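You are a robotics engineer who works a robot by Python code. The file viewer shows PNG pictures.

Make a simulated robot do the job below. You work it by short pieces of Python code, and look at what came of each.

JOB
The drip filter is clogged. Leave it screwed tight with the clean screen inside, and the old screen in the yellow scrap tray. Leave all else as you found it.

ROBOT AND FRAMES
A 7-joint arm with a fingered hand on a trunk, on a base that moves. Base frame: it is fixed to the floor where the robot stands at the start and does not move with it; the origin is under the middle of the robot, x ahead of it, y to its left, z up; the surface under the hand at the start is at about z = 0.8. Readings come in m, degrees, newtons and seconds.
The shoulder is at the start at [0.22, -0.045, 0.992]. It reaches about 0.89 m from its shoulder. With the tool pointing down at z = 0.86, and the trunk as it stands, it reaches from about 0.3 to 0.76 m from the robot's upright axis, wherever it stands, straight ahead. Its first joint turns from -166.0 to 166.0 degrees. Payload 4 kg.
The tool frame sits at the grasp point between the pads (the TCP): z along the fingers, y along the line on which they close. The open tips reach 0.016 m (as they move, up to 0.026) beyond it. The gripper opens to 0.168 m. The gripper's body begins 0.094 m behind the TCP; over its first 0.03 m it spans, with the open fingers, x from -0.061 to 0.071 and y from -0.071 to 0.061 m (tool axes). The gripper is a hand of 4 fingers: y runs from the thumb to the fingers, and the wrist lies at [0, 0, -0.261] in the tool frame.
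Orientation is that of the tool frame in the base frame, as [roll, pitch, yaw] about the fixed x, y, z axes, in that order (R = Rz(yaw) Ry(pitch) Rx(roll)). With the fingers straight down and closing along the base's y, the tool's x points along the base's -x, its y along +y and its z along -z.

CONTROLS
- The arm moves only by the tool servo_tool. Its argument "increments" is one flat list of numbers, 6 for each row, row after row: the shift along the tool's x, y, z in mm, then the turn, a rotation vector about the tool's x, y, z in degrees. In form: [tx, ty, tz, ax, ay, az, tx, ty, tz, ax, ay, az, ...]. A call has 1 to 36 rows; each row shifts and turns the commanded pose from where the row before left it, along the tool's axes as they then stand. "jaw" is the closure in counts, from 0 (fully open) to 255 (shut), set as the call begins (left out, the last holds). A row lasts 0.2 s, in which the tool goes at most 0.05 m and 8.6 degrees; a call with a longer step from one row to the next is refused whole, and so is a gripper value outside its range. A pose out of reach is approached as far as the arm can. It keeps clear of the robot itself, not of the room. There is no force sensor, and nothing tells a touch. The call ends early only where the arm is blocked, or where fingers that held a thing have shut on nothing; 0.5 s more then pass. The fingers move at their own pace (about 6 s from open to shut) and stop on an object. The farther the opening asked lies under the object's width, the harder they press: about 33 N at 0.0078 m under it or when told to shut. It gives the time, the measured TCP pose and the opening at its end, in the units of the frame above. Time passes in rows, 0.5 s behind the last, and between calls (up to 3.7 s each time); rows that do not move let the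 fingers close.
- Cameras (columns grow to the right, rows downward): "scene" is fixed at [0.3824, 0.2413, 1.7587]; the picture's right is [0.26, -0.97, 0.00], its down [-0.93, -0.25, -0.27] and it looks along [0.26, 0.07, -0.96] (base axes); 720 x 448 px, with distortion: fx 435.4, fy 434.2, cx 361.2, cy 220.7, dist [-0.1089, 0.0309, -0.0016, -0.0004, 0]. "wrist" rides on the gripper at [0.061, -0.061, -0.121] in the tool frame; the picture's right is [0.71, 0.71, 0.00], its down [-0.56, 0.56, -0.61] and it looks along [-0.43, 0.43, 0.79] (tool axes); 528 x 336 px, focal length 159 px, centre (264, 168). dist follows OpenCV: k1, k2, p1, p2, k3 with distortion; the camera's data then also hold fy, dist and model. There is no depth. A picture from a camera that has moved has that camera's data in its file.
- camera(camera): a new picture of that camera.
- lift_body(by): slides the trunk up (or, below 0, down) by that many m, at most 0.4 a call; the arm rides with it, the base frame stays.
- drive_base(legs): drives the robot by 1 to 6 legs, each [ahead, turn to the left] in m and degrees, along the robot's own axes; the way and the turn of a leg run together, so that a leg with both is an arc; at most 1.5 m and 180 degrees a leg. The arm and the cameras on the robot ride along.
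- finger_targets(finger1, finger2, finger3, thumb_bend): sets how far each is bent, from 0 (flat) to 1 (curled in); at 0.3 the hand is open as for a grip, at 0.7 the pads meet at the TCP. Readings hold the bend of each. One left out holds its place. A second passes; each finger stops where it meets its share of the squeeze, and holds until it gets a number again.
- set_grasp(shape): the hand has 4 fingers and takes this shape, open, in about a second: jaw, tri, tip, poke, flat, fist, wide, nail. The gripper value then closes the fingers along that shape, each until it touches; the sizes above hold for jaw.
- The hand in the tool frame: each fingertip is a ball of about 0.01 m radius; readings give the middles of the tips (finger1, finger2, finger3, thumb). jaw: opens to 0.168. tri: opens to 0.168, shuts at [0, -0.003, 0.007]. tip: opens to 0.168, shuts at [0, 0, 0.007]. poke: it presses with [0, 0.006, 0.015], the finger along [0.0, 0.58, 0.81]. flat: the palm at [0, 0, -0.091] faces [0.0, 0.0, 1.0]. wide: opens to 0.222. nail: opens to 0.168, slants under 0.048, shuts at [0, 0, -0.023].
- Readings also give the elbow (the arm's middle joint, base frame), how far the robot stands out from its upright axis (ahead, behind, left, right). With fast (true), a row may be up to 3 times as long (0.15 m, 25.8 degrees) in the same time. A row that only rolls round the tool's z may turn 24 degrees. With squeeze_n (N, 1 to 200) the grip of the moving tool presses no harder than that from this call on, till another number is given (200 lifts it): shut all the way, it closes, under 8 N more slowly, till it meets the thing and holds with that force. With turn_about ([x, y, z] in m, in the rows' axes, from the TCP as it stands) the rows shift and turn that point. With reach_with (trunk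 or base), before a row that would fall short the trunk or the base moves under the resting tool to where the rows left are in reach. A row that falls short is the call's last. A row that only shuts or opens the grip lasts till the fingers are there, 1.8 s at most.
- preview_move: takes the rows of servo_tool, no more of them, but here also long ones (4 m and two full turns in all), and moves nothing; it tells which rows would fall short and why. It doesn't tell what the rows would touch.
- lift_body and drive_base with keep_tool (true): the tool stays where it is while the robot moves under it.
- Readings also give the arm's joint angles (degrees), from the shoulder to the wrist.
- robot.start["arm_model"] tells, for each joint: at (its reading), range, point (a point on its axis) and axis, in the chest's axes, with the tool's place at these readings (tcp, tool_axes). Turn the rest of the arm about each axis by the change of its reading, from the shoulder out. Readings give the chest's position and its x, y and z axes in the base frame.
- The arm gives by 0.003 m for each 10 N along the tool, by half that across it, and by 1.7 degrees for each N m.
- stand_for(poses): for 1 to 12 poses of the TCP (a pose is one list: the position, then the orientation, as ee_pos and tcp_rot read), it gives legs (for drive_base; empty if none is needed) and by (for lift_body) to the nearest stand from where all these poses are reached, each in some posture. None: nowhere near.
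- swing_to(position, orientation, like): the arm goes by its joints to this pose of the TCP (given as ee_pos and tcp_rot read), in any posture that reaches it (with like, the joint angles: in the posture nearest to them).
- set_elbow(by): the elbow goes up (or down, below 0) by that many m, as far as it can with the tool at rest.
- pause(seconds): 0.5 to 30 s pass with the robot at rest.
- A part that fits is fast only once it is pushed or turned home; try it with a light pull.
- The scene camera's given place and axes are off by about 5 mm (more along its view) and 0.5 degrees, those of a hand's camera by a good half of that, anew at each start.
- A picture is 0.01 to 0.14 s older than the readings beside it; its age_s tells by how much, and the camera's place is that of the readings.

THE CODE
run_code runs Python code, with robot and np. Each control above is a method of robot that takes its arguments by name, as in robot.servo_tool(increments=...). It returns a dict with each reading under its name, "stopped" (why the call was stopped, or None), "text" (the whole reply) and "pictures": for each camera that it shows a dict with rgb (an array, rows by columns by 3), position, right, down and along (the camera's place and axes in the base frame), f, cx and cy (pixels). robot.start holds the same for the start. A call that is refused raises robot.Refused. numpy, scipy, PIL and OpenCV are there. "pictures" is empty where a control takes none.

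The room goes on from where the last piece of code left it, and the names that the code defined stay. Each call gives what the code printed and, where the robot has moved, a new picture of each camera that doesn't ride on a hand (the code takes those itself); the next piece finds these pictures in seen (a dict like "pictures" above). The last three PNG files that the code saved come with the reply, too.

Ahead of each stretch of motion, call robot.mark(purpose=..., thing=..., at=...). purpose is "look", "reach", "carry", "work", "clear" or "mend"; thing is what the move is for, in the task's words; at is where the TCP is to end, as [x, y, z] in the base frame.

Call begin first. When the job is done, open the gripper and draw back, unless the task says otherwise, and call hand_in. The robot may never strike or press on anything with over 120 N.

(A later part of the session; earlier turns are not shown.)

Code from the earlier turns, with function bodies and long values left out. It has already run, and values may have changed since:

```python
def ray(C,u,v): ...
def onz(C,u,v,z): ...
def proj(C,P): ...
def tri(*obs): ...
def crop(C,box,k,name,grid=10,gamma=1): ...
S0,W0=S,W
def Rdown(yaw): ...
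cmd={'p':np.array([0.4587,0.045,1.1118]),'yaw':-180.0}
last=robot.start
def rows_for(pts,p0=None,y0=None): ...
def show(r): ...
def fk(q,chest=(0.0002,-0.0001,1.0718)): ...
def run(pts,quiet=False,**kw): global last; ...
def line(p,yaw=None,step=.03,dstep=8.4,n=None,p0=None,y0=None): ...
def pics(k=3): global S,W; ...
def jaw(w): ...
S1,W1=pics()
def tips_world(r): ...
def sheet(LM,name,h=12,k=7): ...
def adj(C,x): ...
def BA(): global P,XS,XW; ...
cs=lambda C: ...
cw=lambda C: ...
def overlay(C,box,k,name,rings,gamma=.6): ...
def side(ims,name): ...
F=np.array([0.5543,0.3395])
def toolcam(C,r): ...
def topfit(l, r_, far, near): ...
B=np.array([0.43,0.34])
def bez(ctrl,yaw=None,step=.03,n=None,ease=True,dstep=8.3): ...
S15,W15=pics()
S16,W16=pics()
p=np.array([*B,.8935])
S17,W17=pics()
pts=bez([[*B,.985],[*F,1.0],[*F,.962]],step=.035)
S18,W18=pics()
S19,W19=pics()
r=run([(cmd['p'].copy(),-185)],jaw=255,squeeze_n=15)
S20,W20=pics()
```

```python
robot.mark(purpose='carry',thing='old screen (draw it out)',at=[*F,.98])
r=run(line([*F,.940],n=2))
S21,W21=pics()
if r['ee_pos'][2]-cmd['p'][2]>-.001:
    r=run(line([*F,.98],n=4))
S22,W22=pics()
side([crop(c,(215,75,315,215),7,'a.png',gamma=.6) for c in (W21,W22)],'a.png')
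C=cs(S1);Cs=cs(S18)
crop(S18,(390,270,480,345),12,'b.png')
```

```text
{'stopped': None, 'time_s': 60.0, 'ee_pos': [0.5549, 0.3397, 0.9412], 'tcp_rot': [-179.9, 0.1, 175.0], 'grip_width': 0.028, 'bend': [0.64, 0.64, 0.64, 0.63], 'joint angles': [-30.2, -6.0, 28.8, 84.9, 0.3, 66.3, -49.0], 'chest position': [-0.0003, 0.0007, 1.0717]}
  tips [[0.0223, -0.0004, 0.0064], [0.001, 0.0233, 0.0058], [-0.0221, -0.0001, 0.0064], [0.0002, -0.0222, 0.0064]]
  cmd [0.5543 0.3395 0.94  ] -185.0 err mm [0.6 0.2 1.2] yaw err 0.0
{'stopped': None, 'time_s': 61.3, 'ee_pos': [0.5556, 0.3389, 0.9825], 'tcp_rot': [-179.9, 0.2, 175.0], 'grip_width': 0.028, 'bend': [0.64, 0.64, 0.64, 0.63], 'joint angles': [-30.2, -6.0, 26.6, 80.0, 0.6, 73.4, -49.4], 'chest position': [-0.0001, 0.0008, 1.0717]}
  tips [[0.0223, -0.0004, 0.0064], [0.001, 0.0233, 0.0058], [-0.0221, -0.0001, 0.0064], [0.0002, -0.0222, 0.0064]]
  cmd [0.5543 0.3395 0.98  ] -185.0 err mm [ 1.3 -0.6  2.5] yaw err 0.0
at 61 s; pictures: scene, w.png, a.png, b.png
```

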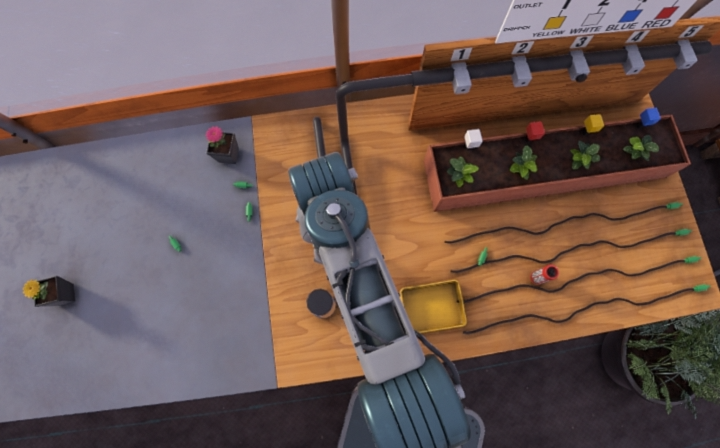

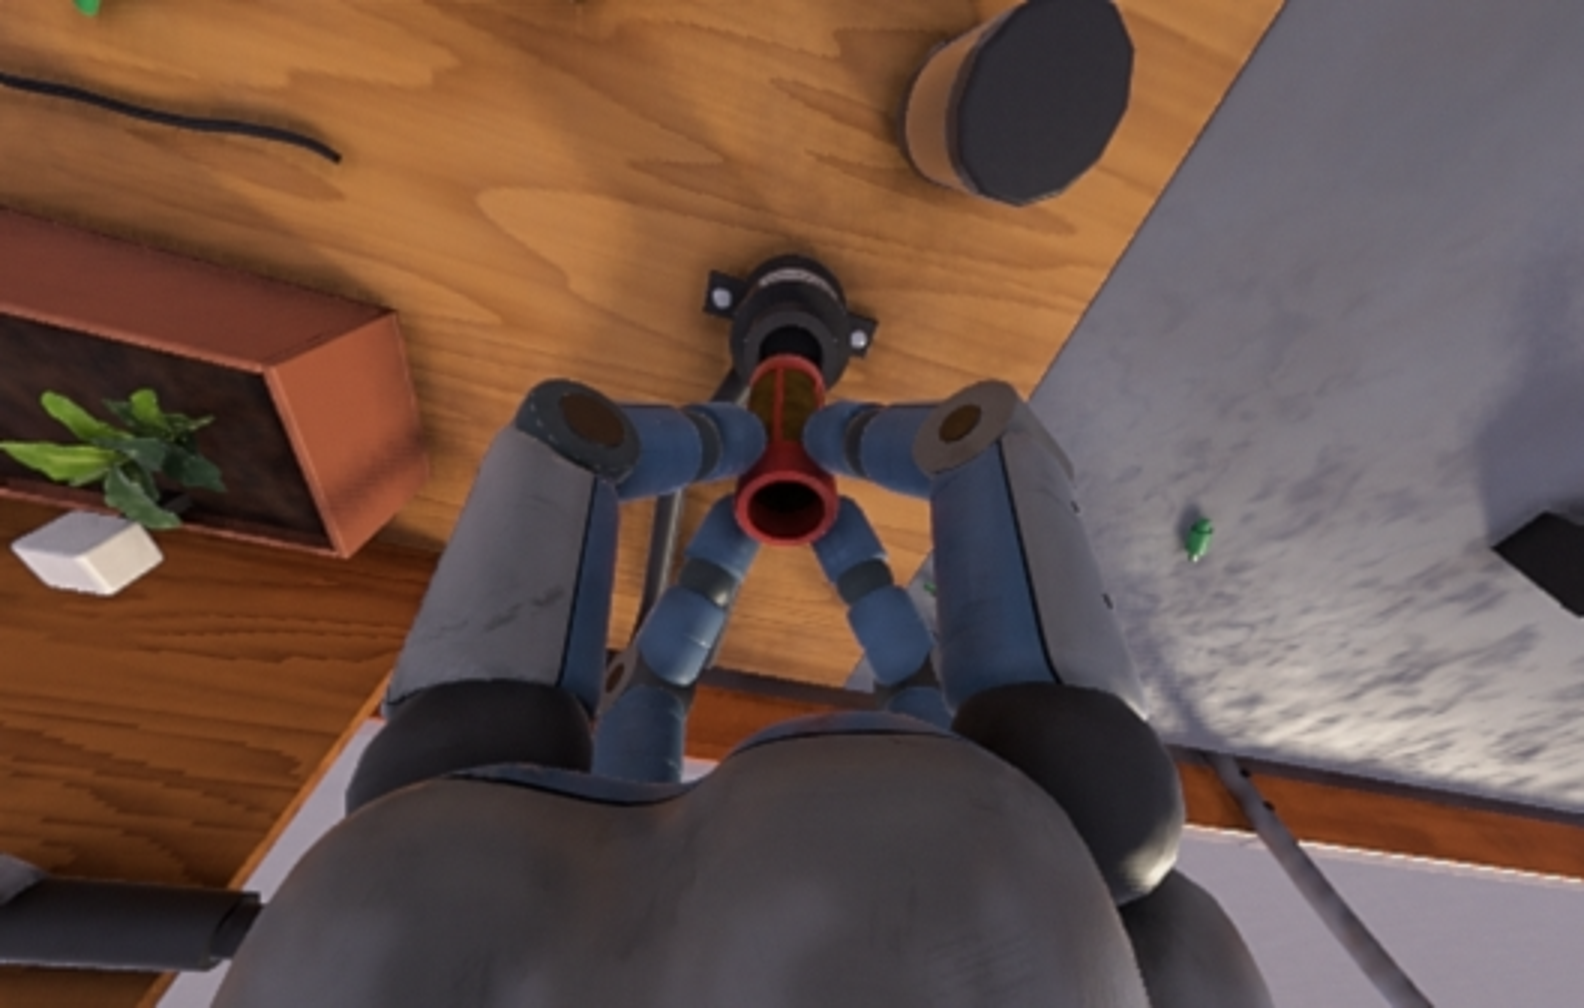

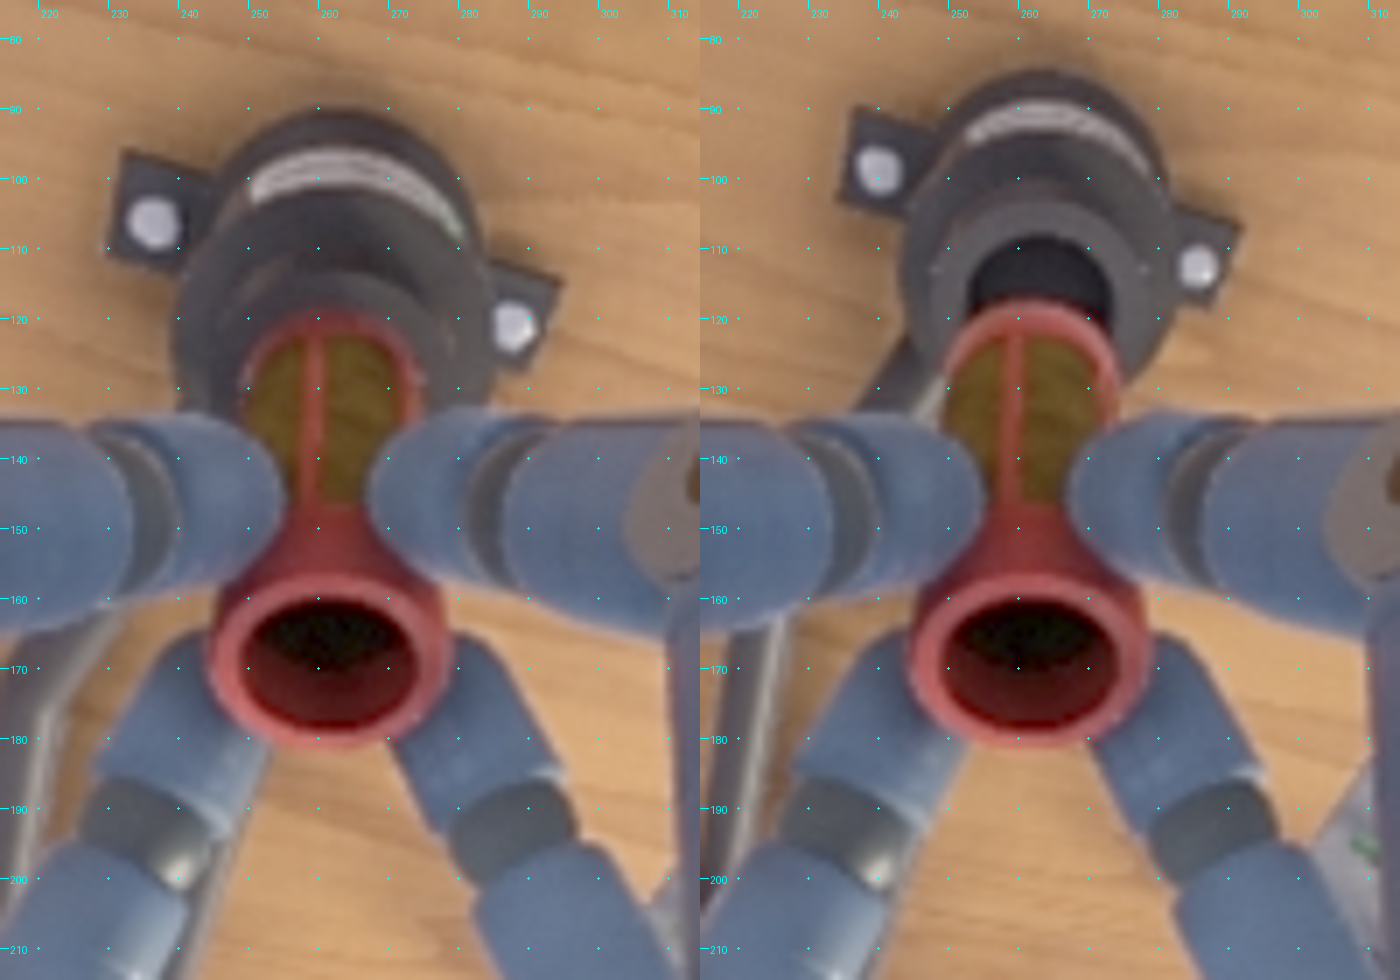

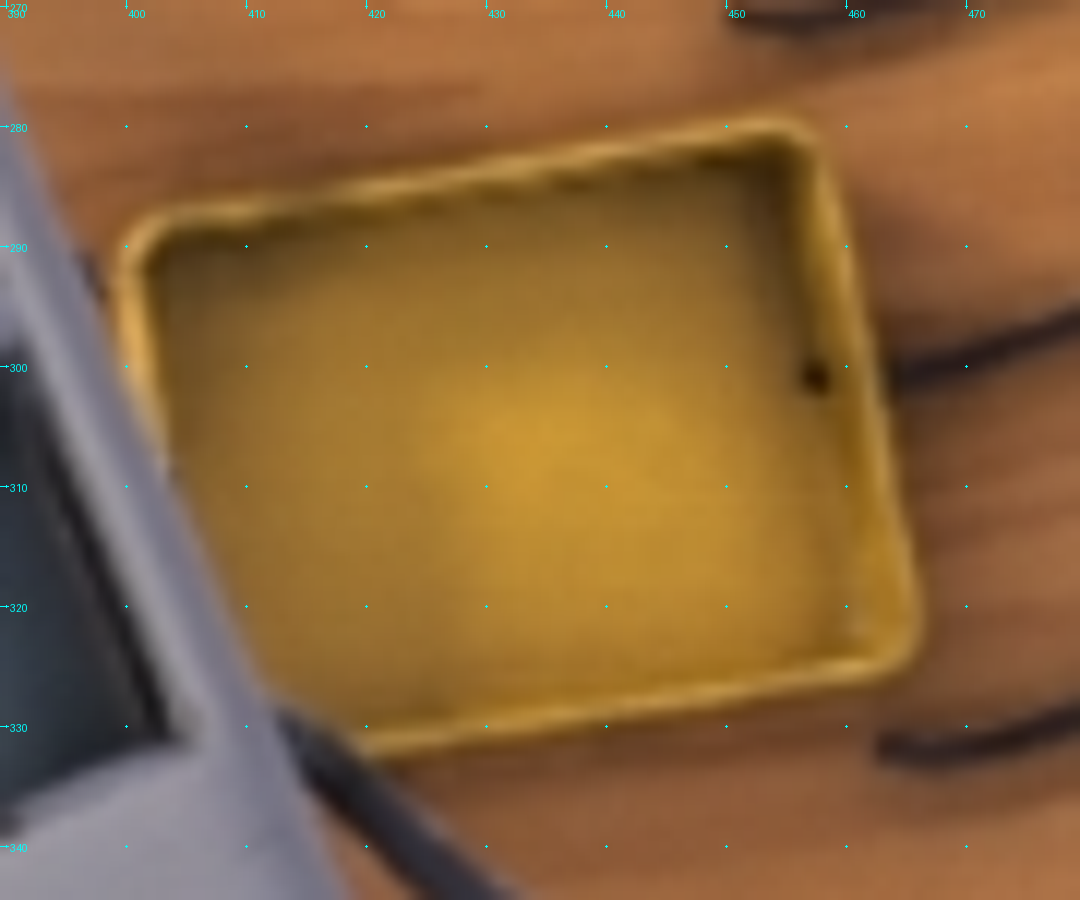

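```python
T=np.mean([onz(cs(S0),*p,.83) for p in [(400.5,289),(457.5,280.5),(466,324.5),(408,334)]],0)[:2];print(T)
robot.mark(purpose='carry',thing='old screen into the yellow scrap tray',at=[*T,.878])
pts=bez([[*T,.985],[*T,.96],[*T,.881]],yaw=-165,step=.04)
print([(round(np.linalg.norm(p[:2]-T),3),round(p[2],3)) for p,_ in pts])
r=run(pts)
S23,W23=pics()
for z in (.875,.872,.869):
    r=run(line([*T,z],step=.003))
    if r['ee_pos'][2]-z>.0028:break
S24,W24=pics()
side([crop(c,(215,75,315,215),7,'a.png',gamma=.8) for c in (W23,W24)],'a.png')
```

```text
[0.4862 0.1126]
[(np.float64(0.218), np.float64(0.98)), (np.float64(0.191), np.float64(0.981)), (np.float64(0.159), np.float64(0.98)), (np.float64(0.124), np.float64(0.979)), (np.float64(0.086), np.float64(0.976)), (np.float64(0.05), np.float64(0.97)), (np.float64(0.018), np.float64(0.954)), (np.float64(0.003), np.float64(0.927)), (np.float64(0.0), np.float64(0.9)), (np.float64(0.0), np.float64(0.881))]
{'stopped': None, 'time_s': 63.8, 'ee_pos': [0.4867, 0.1122, 0.8824], 'tcp_rot': [179.9, -0.4, -165.2], 'grip_width': 0.0279, 'bend': [0.64, 0.64, 0.64, 0.63], 'joint angles': [-10.2, -6.8, 4.8, 132.8, -0.4, 42.7, -87.6], 'chest position': [-0.0005, 0.0005, 1.0716]}
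  tips [[0.0223, -0.0004, 0.0064], [0.001, 0.0233, 0.0058], [-0.0221, -0.0001, 0.0064], [0.0002, -0.0222, 0.0064]]
  cmd [0.4862 0.1126 0.881 ] -165.0 err mm [ 0.4757 -0.3884  1.4   ] yaw err -0.2
{'stopped': None, 'time_s': 64.5, 'ee_pos': [0.4864, 0.1107, 0.8808], 'tcp_rot': [179.7, -0.1, -165.2], 'grip_width': 0.0281, 'bend': [0.64, 0.64, 0.64, 0.63], 'joint angles': [-10.2, -6.8, 5.0, 132.9, -0.3, 42.2, -87.6], 'chest position': [-0.002, -0.0001, 1.0713]}
  tips [[0.0217, 0.0002, 0.0054], [0.001, 0.0233, 0.0058], [-0.0221, -0.0001, 0.0064], [0.0002, -0.0222, 0.0064]]
  cmd [0.4862 0.1126 0.875 ] -165.0 err mm [ 0.1757 -1.8884  5.8   ] yaw err -0.2
at 64 s; pictures: scene, w.png, a.png
```

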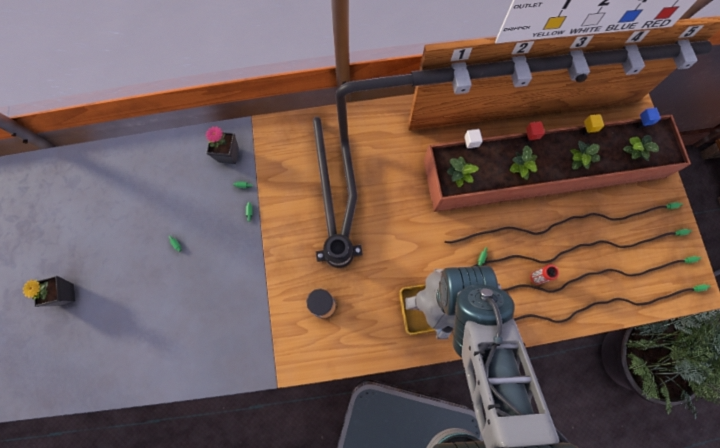

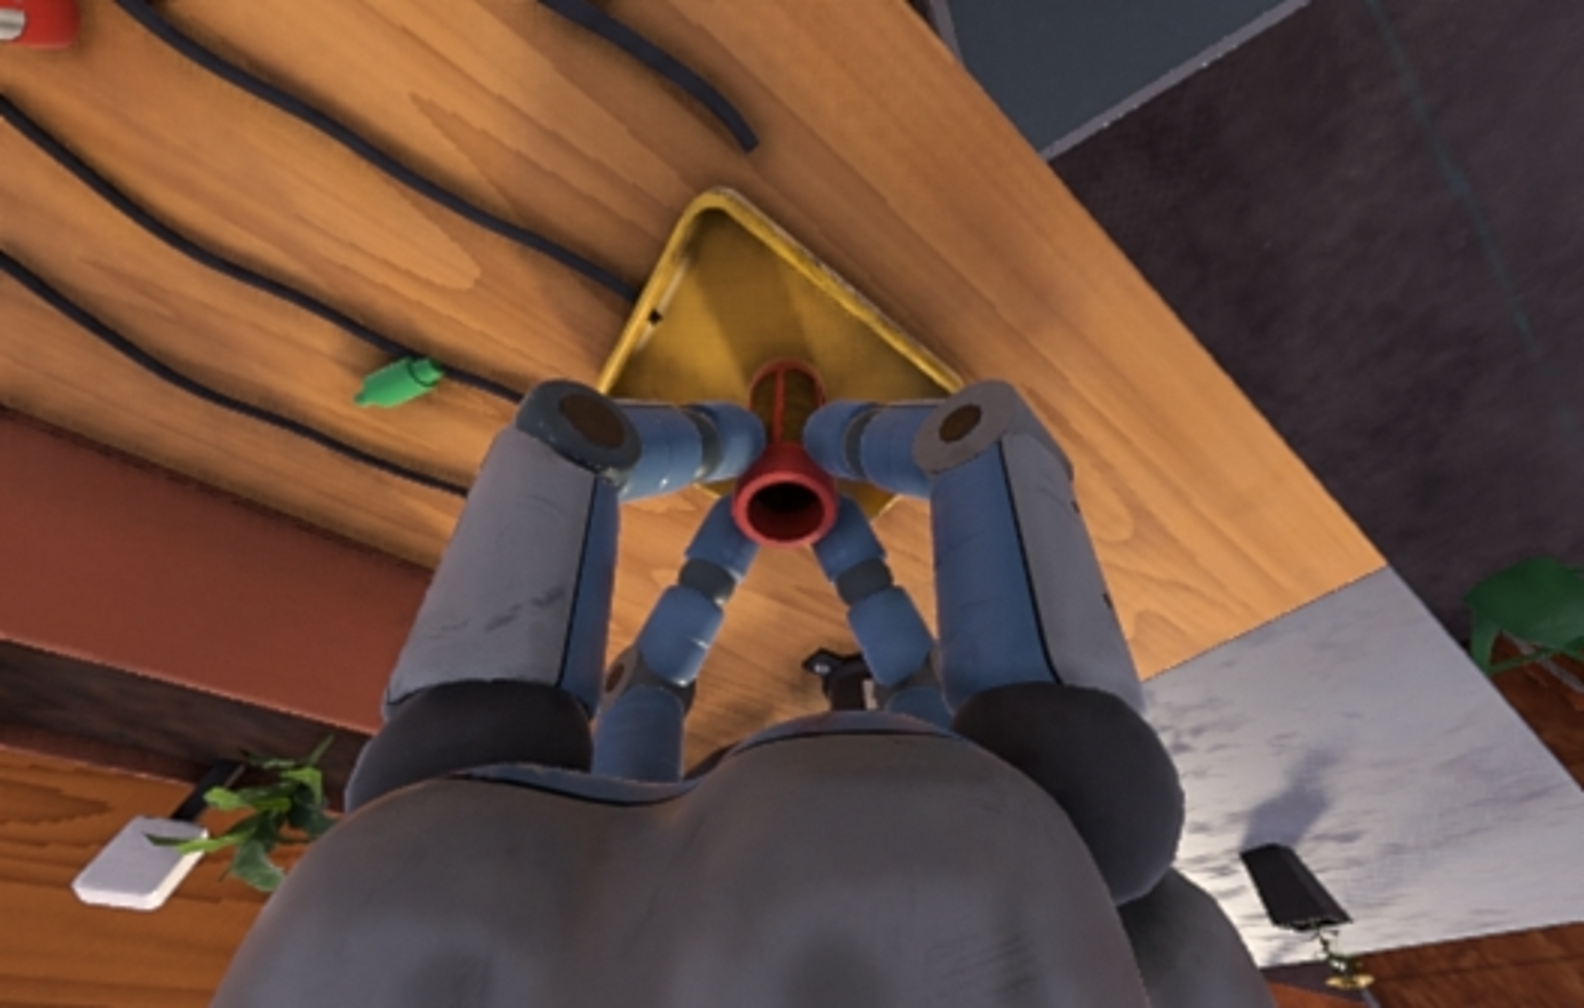

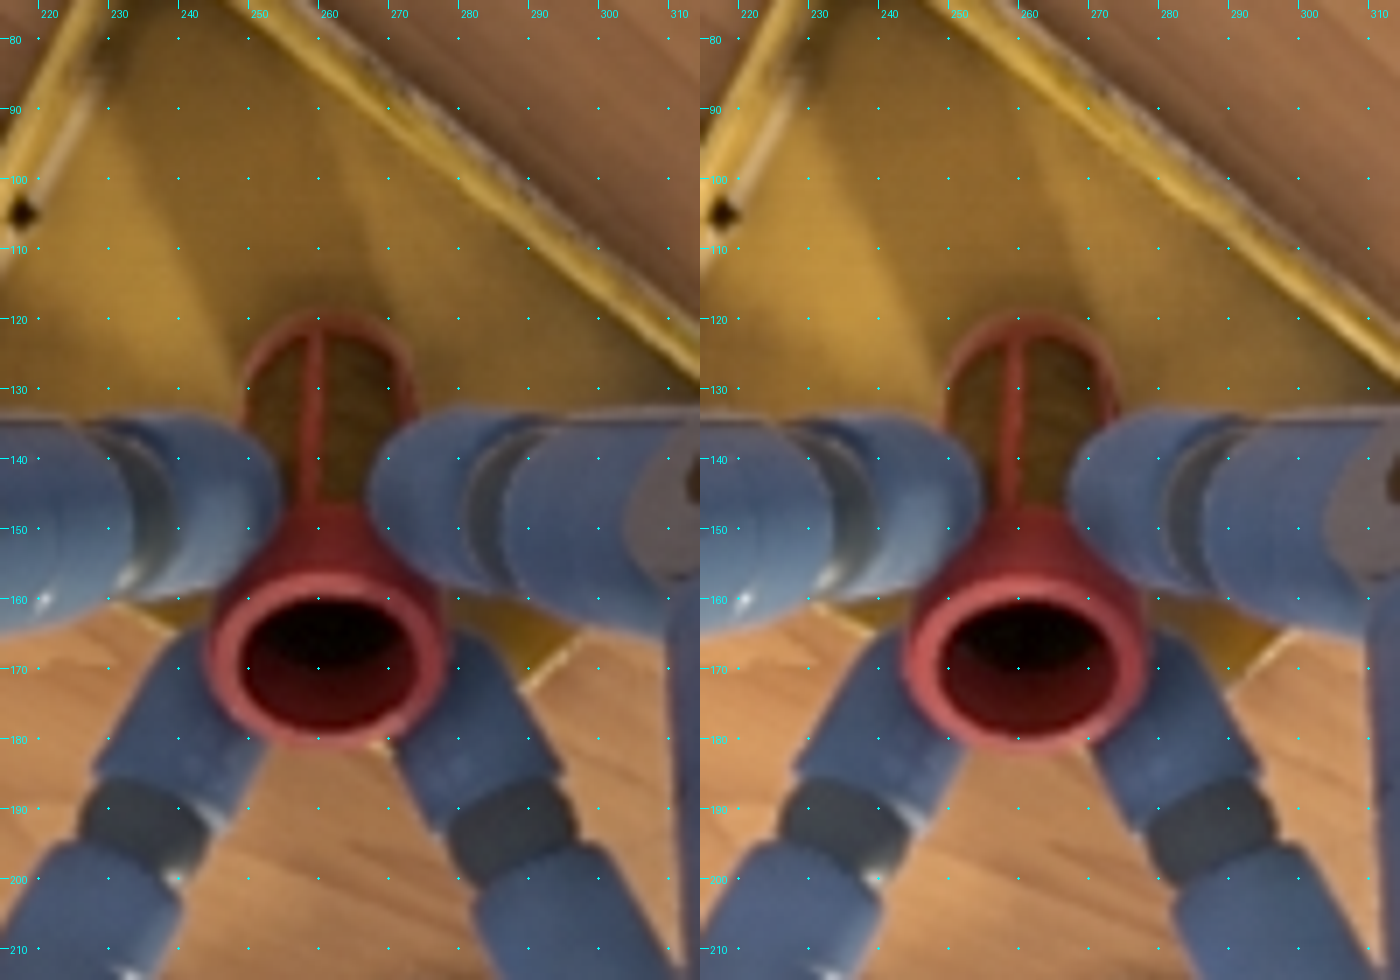

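```python
N=np.array([.6128,-.1045])
print(robot.preview_move(increments=rows_for([([*T,.93],-165),([*N,.93],-160),([*N,.87],-160),([*N,.98],-160),([*F,.98],-95),([*F,.93],-95),([*F,.98],-95),([*B,.95],-65),([*B,.885],-65),([*B,1.05],-45),([*F,1.06],-15),([*F,.95],-15)]))['text'])
robot.mark(purpose='clear',thing='old screen',at=[*T,.905])
p=np.array([*T,.8795])
r=run([(p,-165)]*4+line([*T,.905],p0=p,n=2),jaw=jaw(.056))
robot.mark(purpose='reach',thing='clean screen',at=[*N,.875])
r=run(bez([[*T,.95],[*N,.96],[*N,.903]],yaw=-160,step=.042))
S25,W25=pics()
overlay(cw(W25),(225,90,305,185),10,'a.png',[(*N,.88,.015,'lime'),(*N,.80,.015,'yellow')],gamma=.8)
crop(S25,(300,225,480,345),7,'b.png',gamma=.7)
```

```text
would fall short: row 11 (row 11: joint 7 at its end (1 is at the shoulder); short by 0.017 m and 4.0 degrees; another posture of the arm reaches the last pose; with reach_with the robot looks for a place from which the rows are in reach)
fingertips at the last pose, as now bent (base frame): [[0.576, 0.334, 0.945], [0.549, 0.317, 0.945], [0.534, 0.345, 0.945], [0.561, 0.361, 0.945]]
{'stopped': None, 'time_s': 66.0, 'ee_pos': [0.4873, 0.1121, 0.9063], 'tcp_rot': [179.7, -0.2, -165.2], 'grip_width': 0.0553, 'bend': [0.57, 0.57, 0.57, 0.57], 'joint angles': [-10.1, -7.0, 1.2, 131.0, -0.3, 48.0, -87.4], 'chest position': [-0.0004, -0.0008, 1.0721]}
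  tips [[0.037, 0.0007, 0.0068], [0.0001, 0.0376, 0.0067], [-0.0371, -0.0002, 0.007], [0.0006, -0.0372, 0.0066]]
  cmd [0.4862 0.1126 0.905 ] -165.0 err mm [ 1.0757 -0.4884  1.3   ] yaw err -0.2
{'stopped': None, 'time_s': 68.3, 'ee_pos': [0.6116, -0.103, 0.9037], 'tcp_rot': [179.8, -0.2, -160.1], 'grip_width': 0.0553, 'bend': [0.57, 0.57, 0.57, 0.57], 'joint angles': [11.4, -1.1, 24.3, 100.2, 0.0, 55.8, -120.3], 'chest position': [-0.0005, -0.0008, 1.0725]}
  tips [[0.037, 0.0007, 0.0068], [0.0001, 0.0376, 0.0067], [-0.038, -0.0004, 0.0066], [0.0006, -0.0372, 0.0066]]
  cmd [ 0.6128 -0.1045  0.903 ] -160.0 err mm [-1.2  1.5  0.7] yaw err -0.1
at 68 s; pictures: scene, w.png, a.png, b.png
```

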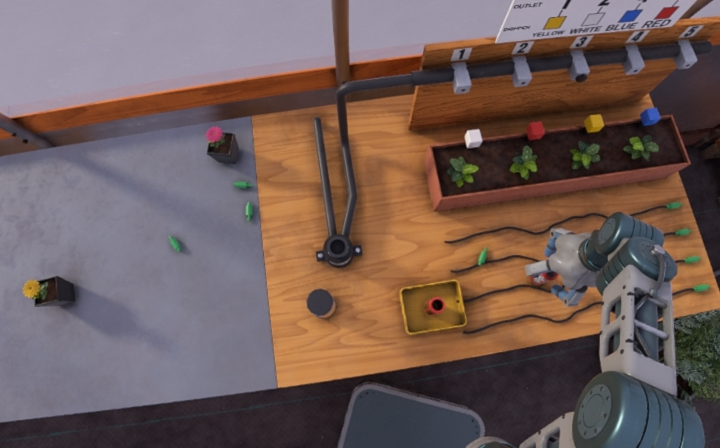

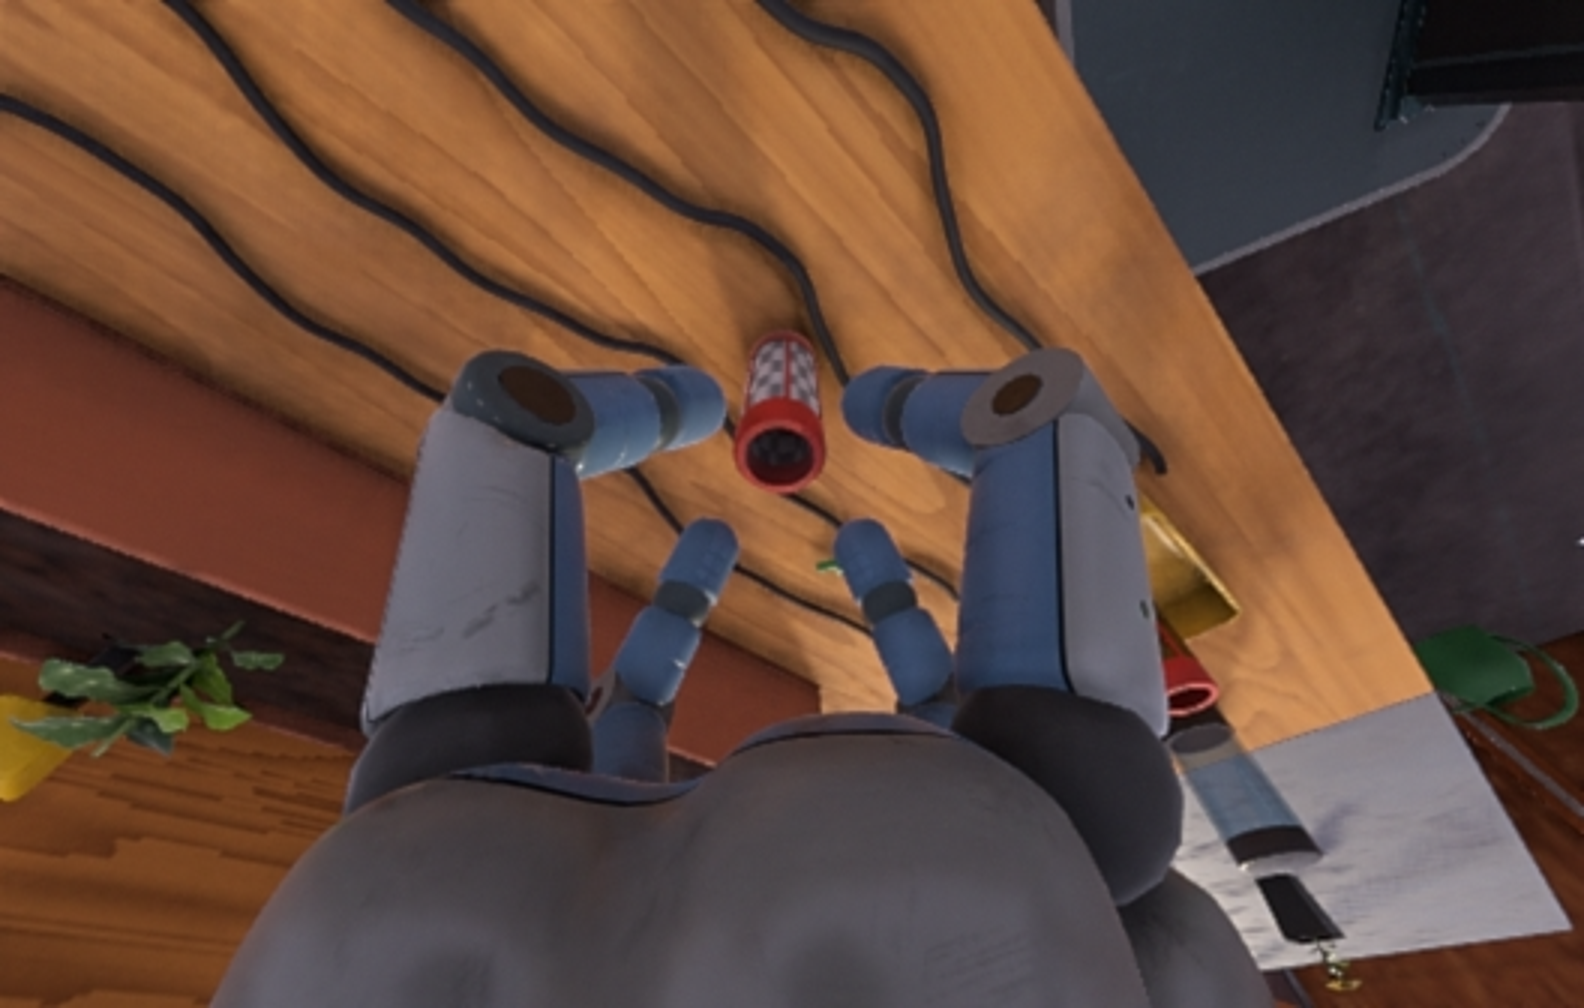

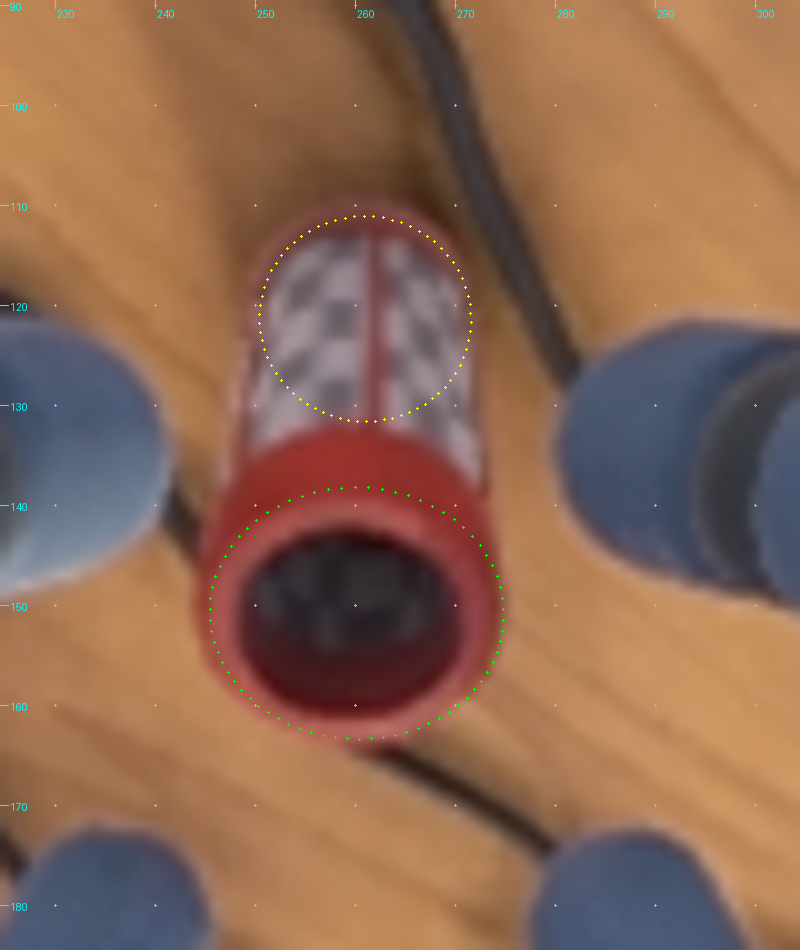

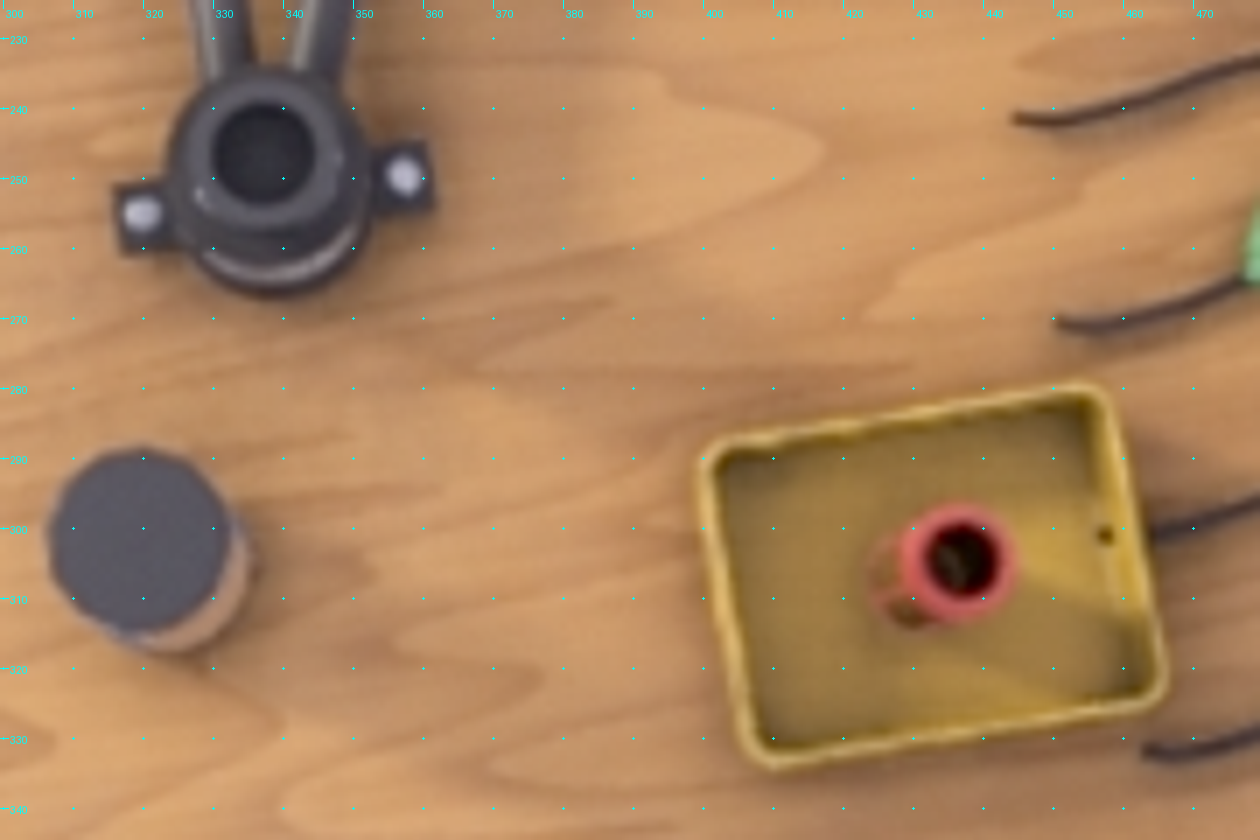

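```python
pc=onz(cw(W25),259.4,151.9,.8815);print(pc,pc-last['ee_pos'])
N2=cmd['p'][:2]+(pc-last['ee_pos'])[:2]*.9;print(N2)
r=run(line([*N2,.8755],n=3),jaw=jaw(.046))
S26,W26=pics()
side([crop(c,(215,85,315,205),7,'a.png',gamma=.7) for c in (W19,W26)],'a.png')
```

```text
[ 0.6133 -0.1053  0.8815] [ 0.0017 -0.0023 -0.0222]
[ 0.6143 -0.1066]
{'stopped': None, 'time_s': 69.3, 'ee_pos': [0.614, -0.1064, 0.8764], 'tcp_rot': [179.8, -0.2, -160.1], 'grip_width': 0.0458, 'bend': [0.59, 0.59, 0.59, 0.6], 'joint angles': [11.7, -1.1, 27.5, 101.1, 0.0, 51.6, -120.5], 'chest position': [-0.0002, -0.001, 1.0725]}
  tips [[0.0319, 0.0002, 0.0071], [0.0, 0.0328, 0.0062], [-0.0324, 0.0001, 0.006], [-0.0002, -0.0311, 0.007]]
  cmd [ 0.6143 -0.1066  0.8755] -160.0 err mm [-0.3391  0.157   0.9   ] yaw err -0.1
at 69 s; pictures: scene, w.png, a.png
```

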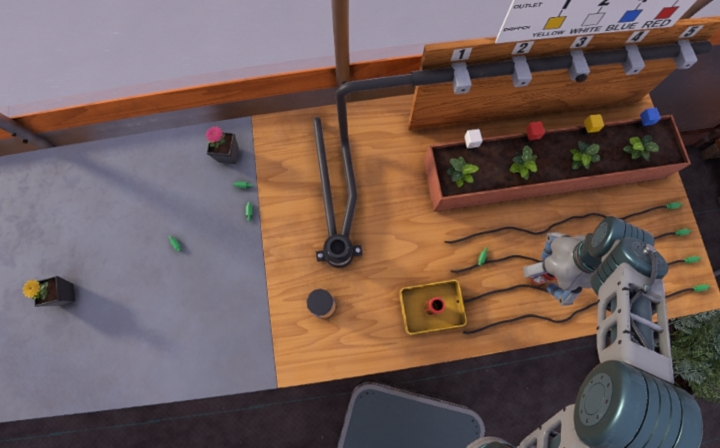

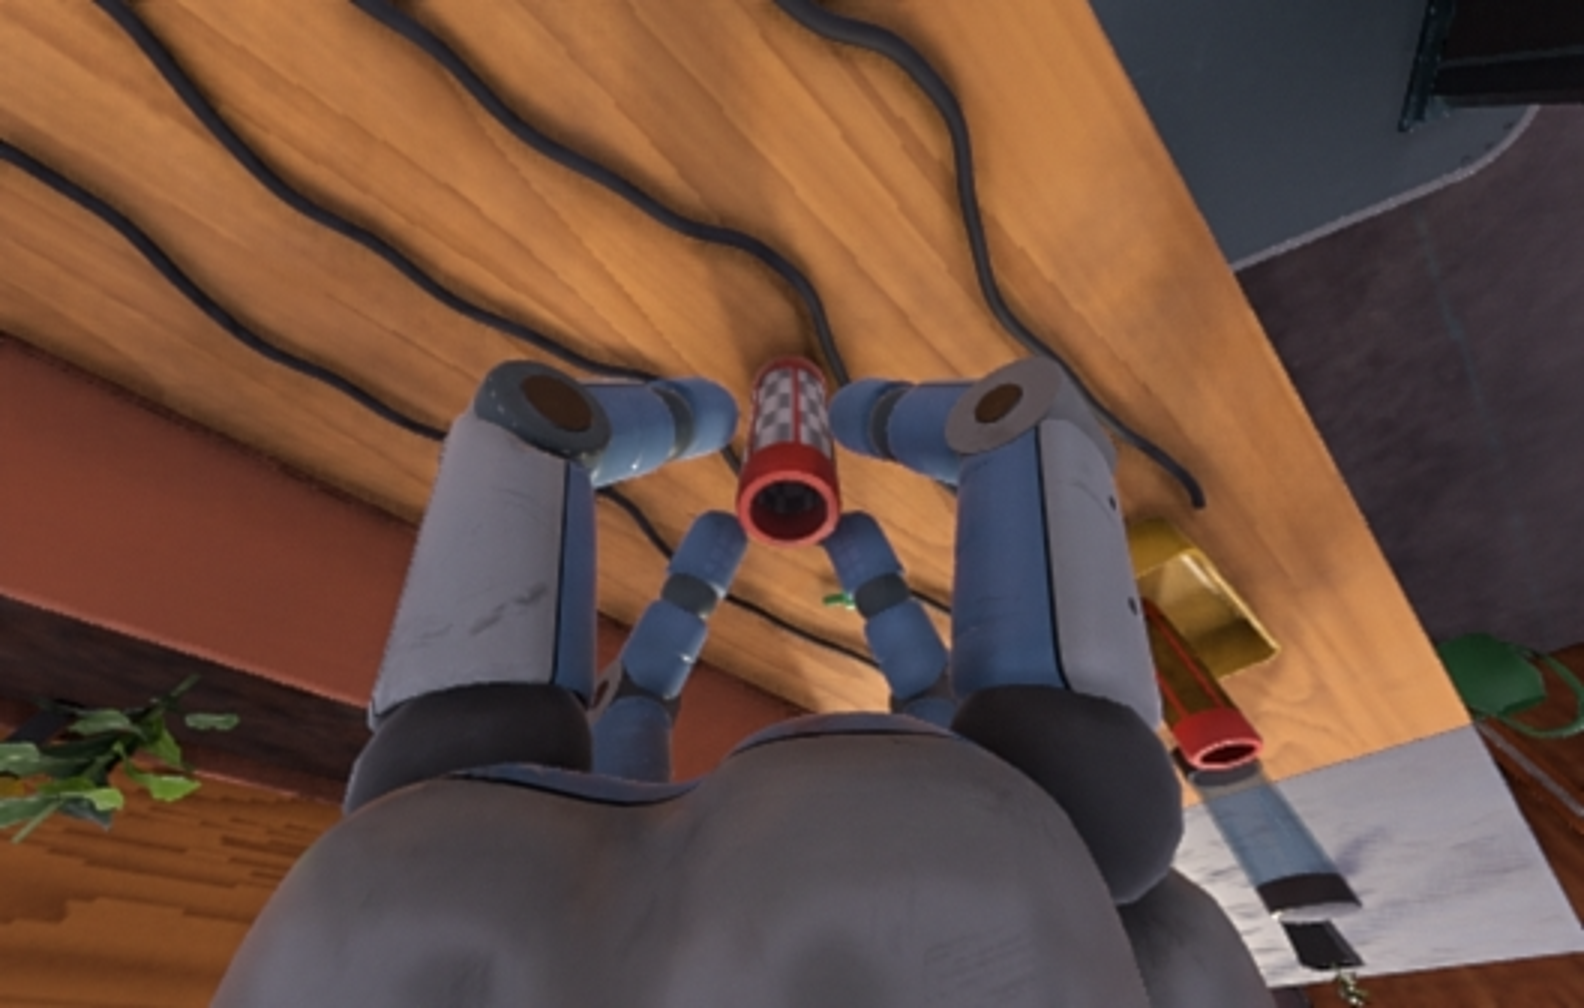

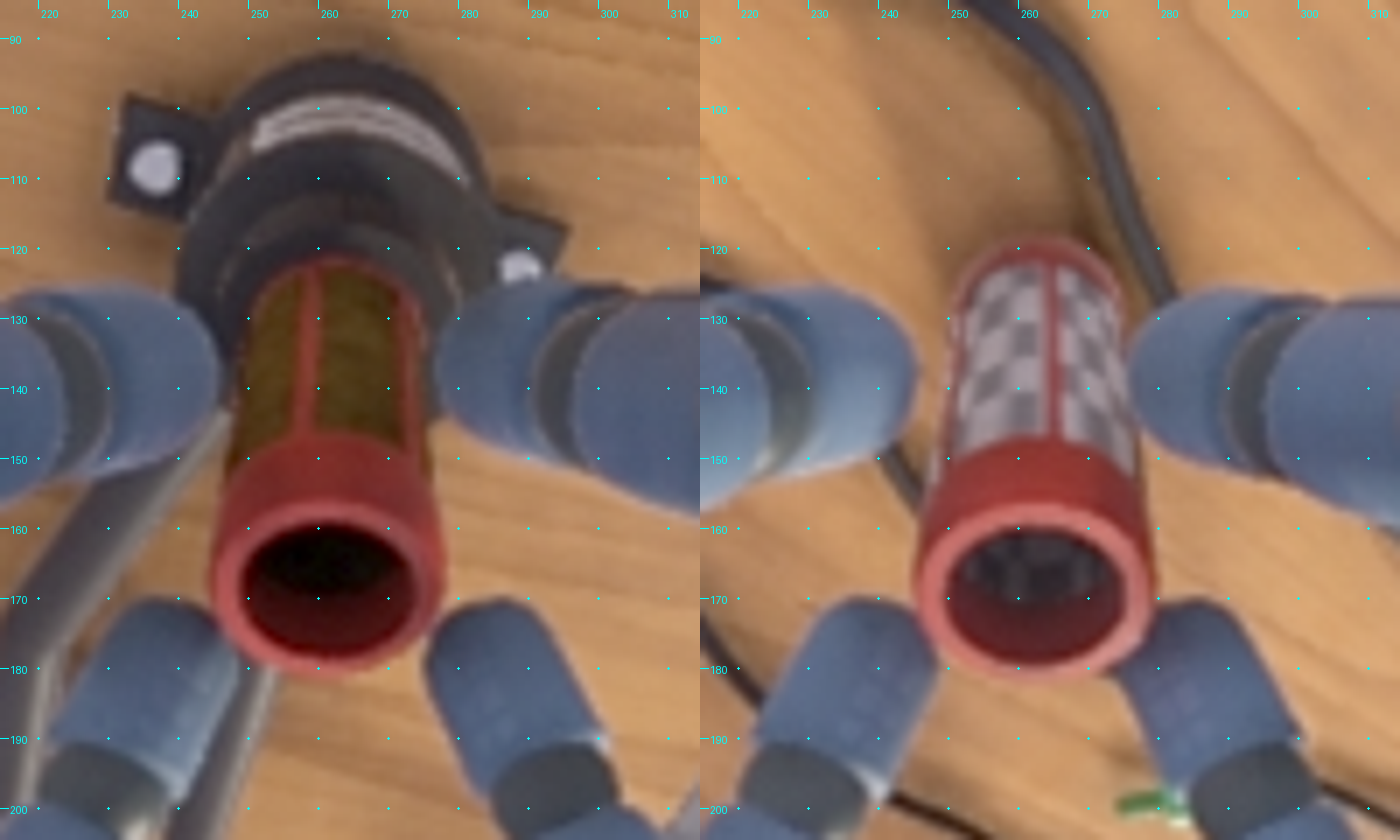

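```python
hole=tri((cs(S25),337.2,246.4),(cw(W22),263,117.6));print('hole',hole)
r=run([(cmd['p'].copy(),-160)],jaw=255,squeeze_n=15)
S27,W27=pics()
assert .025<r['grip_width']<.032
robot.mark(purpose='carry',thing='clean screen into the drip filter',at=[*F,.936])
pts=bez([[*N2,1.0],[*N2,1.0],[*F,1.0],[*F,1.0],[*F,.957]],yaw=-185,step=.044)
print([(round(np.linalg.norm(p[:2]-F),3),round(p[2],3)) for p,_ in pts])
r=run(pts)
S28,W28=pics()
side([crop(c,(225,80,300,190),7,'a.png',gamma=.55) for c in (W21,W27,W28)],'a.png')
```

```text
hole (array([0.5552, 0.3404, 0.8593]), [np.float64(0.0007220535428213181), np.float64(0.0007220535428212946)])
{'stopped': None, 'time_s': 70.7, 'ee_pos': [0.6137, -0.106, 0.8765], 'tcp_rot': [179.8, -0.2, -160.1], 'grip_width': 0.0279, 'bend': [0.64, 0.63, 0.64, 0.64], 'joint angles': [11.7, -1.2, 27.4, 101.2, 0.1, 51.6, -120.5], 'chest position': [-0.0003, -0.0009, 1.0725]}
  tips [[0.0222, -0.0012, 0.0054], [0.0003, 0.0248, 0.0063], [-0.0229, 0.0002, 0.0061], [-0.0003, -0.0204, 0.0062]]
  cmd [ 0.6143 -0.1066  0.8755] -160 err mm [-0.6391  0.557   1.    ] yaw err -0.1
[(np.float64(0.45), np.float64(0.895)), (np.float64(0.448), np.float64(0.921)), (np.float64(0.436), np.float64(0.948)), (np.float64(0.409), np.float64(0.968)), (np.float64(0.373), np.float64(0.98)), (np.float64(0.334), np.float64(0.987)), (np.float64(0.293), np.float64(0.991)), (np.float64(0.251), np.float64(0.994)), (np.float64(0.209), np.float64(0.995)), (np.float64(0.168), np.float64(0.996)), (np.float64(0.129), np.float64(0.995)), (np.float64(0.091), np.float64(0.994)), (np.float64(0.057), np.float64(0.991)), (np.float64(0.028), np.float64(0.986)), (np.float64(0.005), np.float64(0.976)), (np.float64(0.0), np.float64(0.957))]
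{'stopped': None, 'time_s': 74.5, 'ee_pos': [0.5538, 0.3407, 0.9584], 'tcp_rot': [179.8, 0.0, 174.9], 'grip_width': 0.0272, 'bend': [0.64, 0.63, 0.64, 0.64], 'joint angles': [-29.5, -6.7, 27.7, 83.0, -0.4, 69.1, -48.4], 'chest position': [-0.0004, -0.0008, 1.0718]}
  tips [[0.0222, -0.0012, 0.0054], [-0.0005, 0.0243, 0.006], [-0.0229, 0.0002, 0.0061], [-0.0003, -0.0204, 0.0062]]
  cmd [0.5543 0.3395 0.957 ] -185.0 err mm [-0.5  1.2  1.4] yaw err -0.1
at 75 s; pictures: scene, w.png, a.png
```

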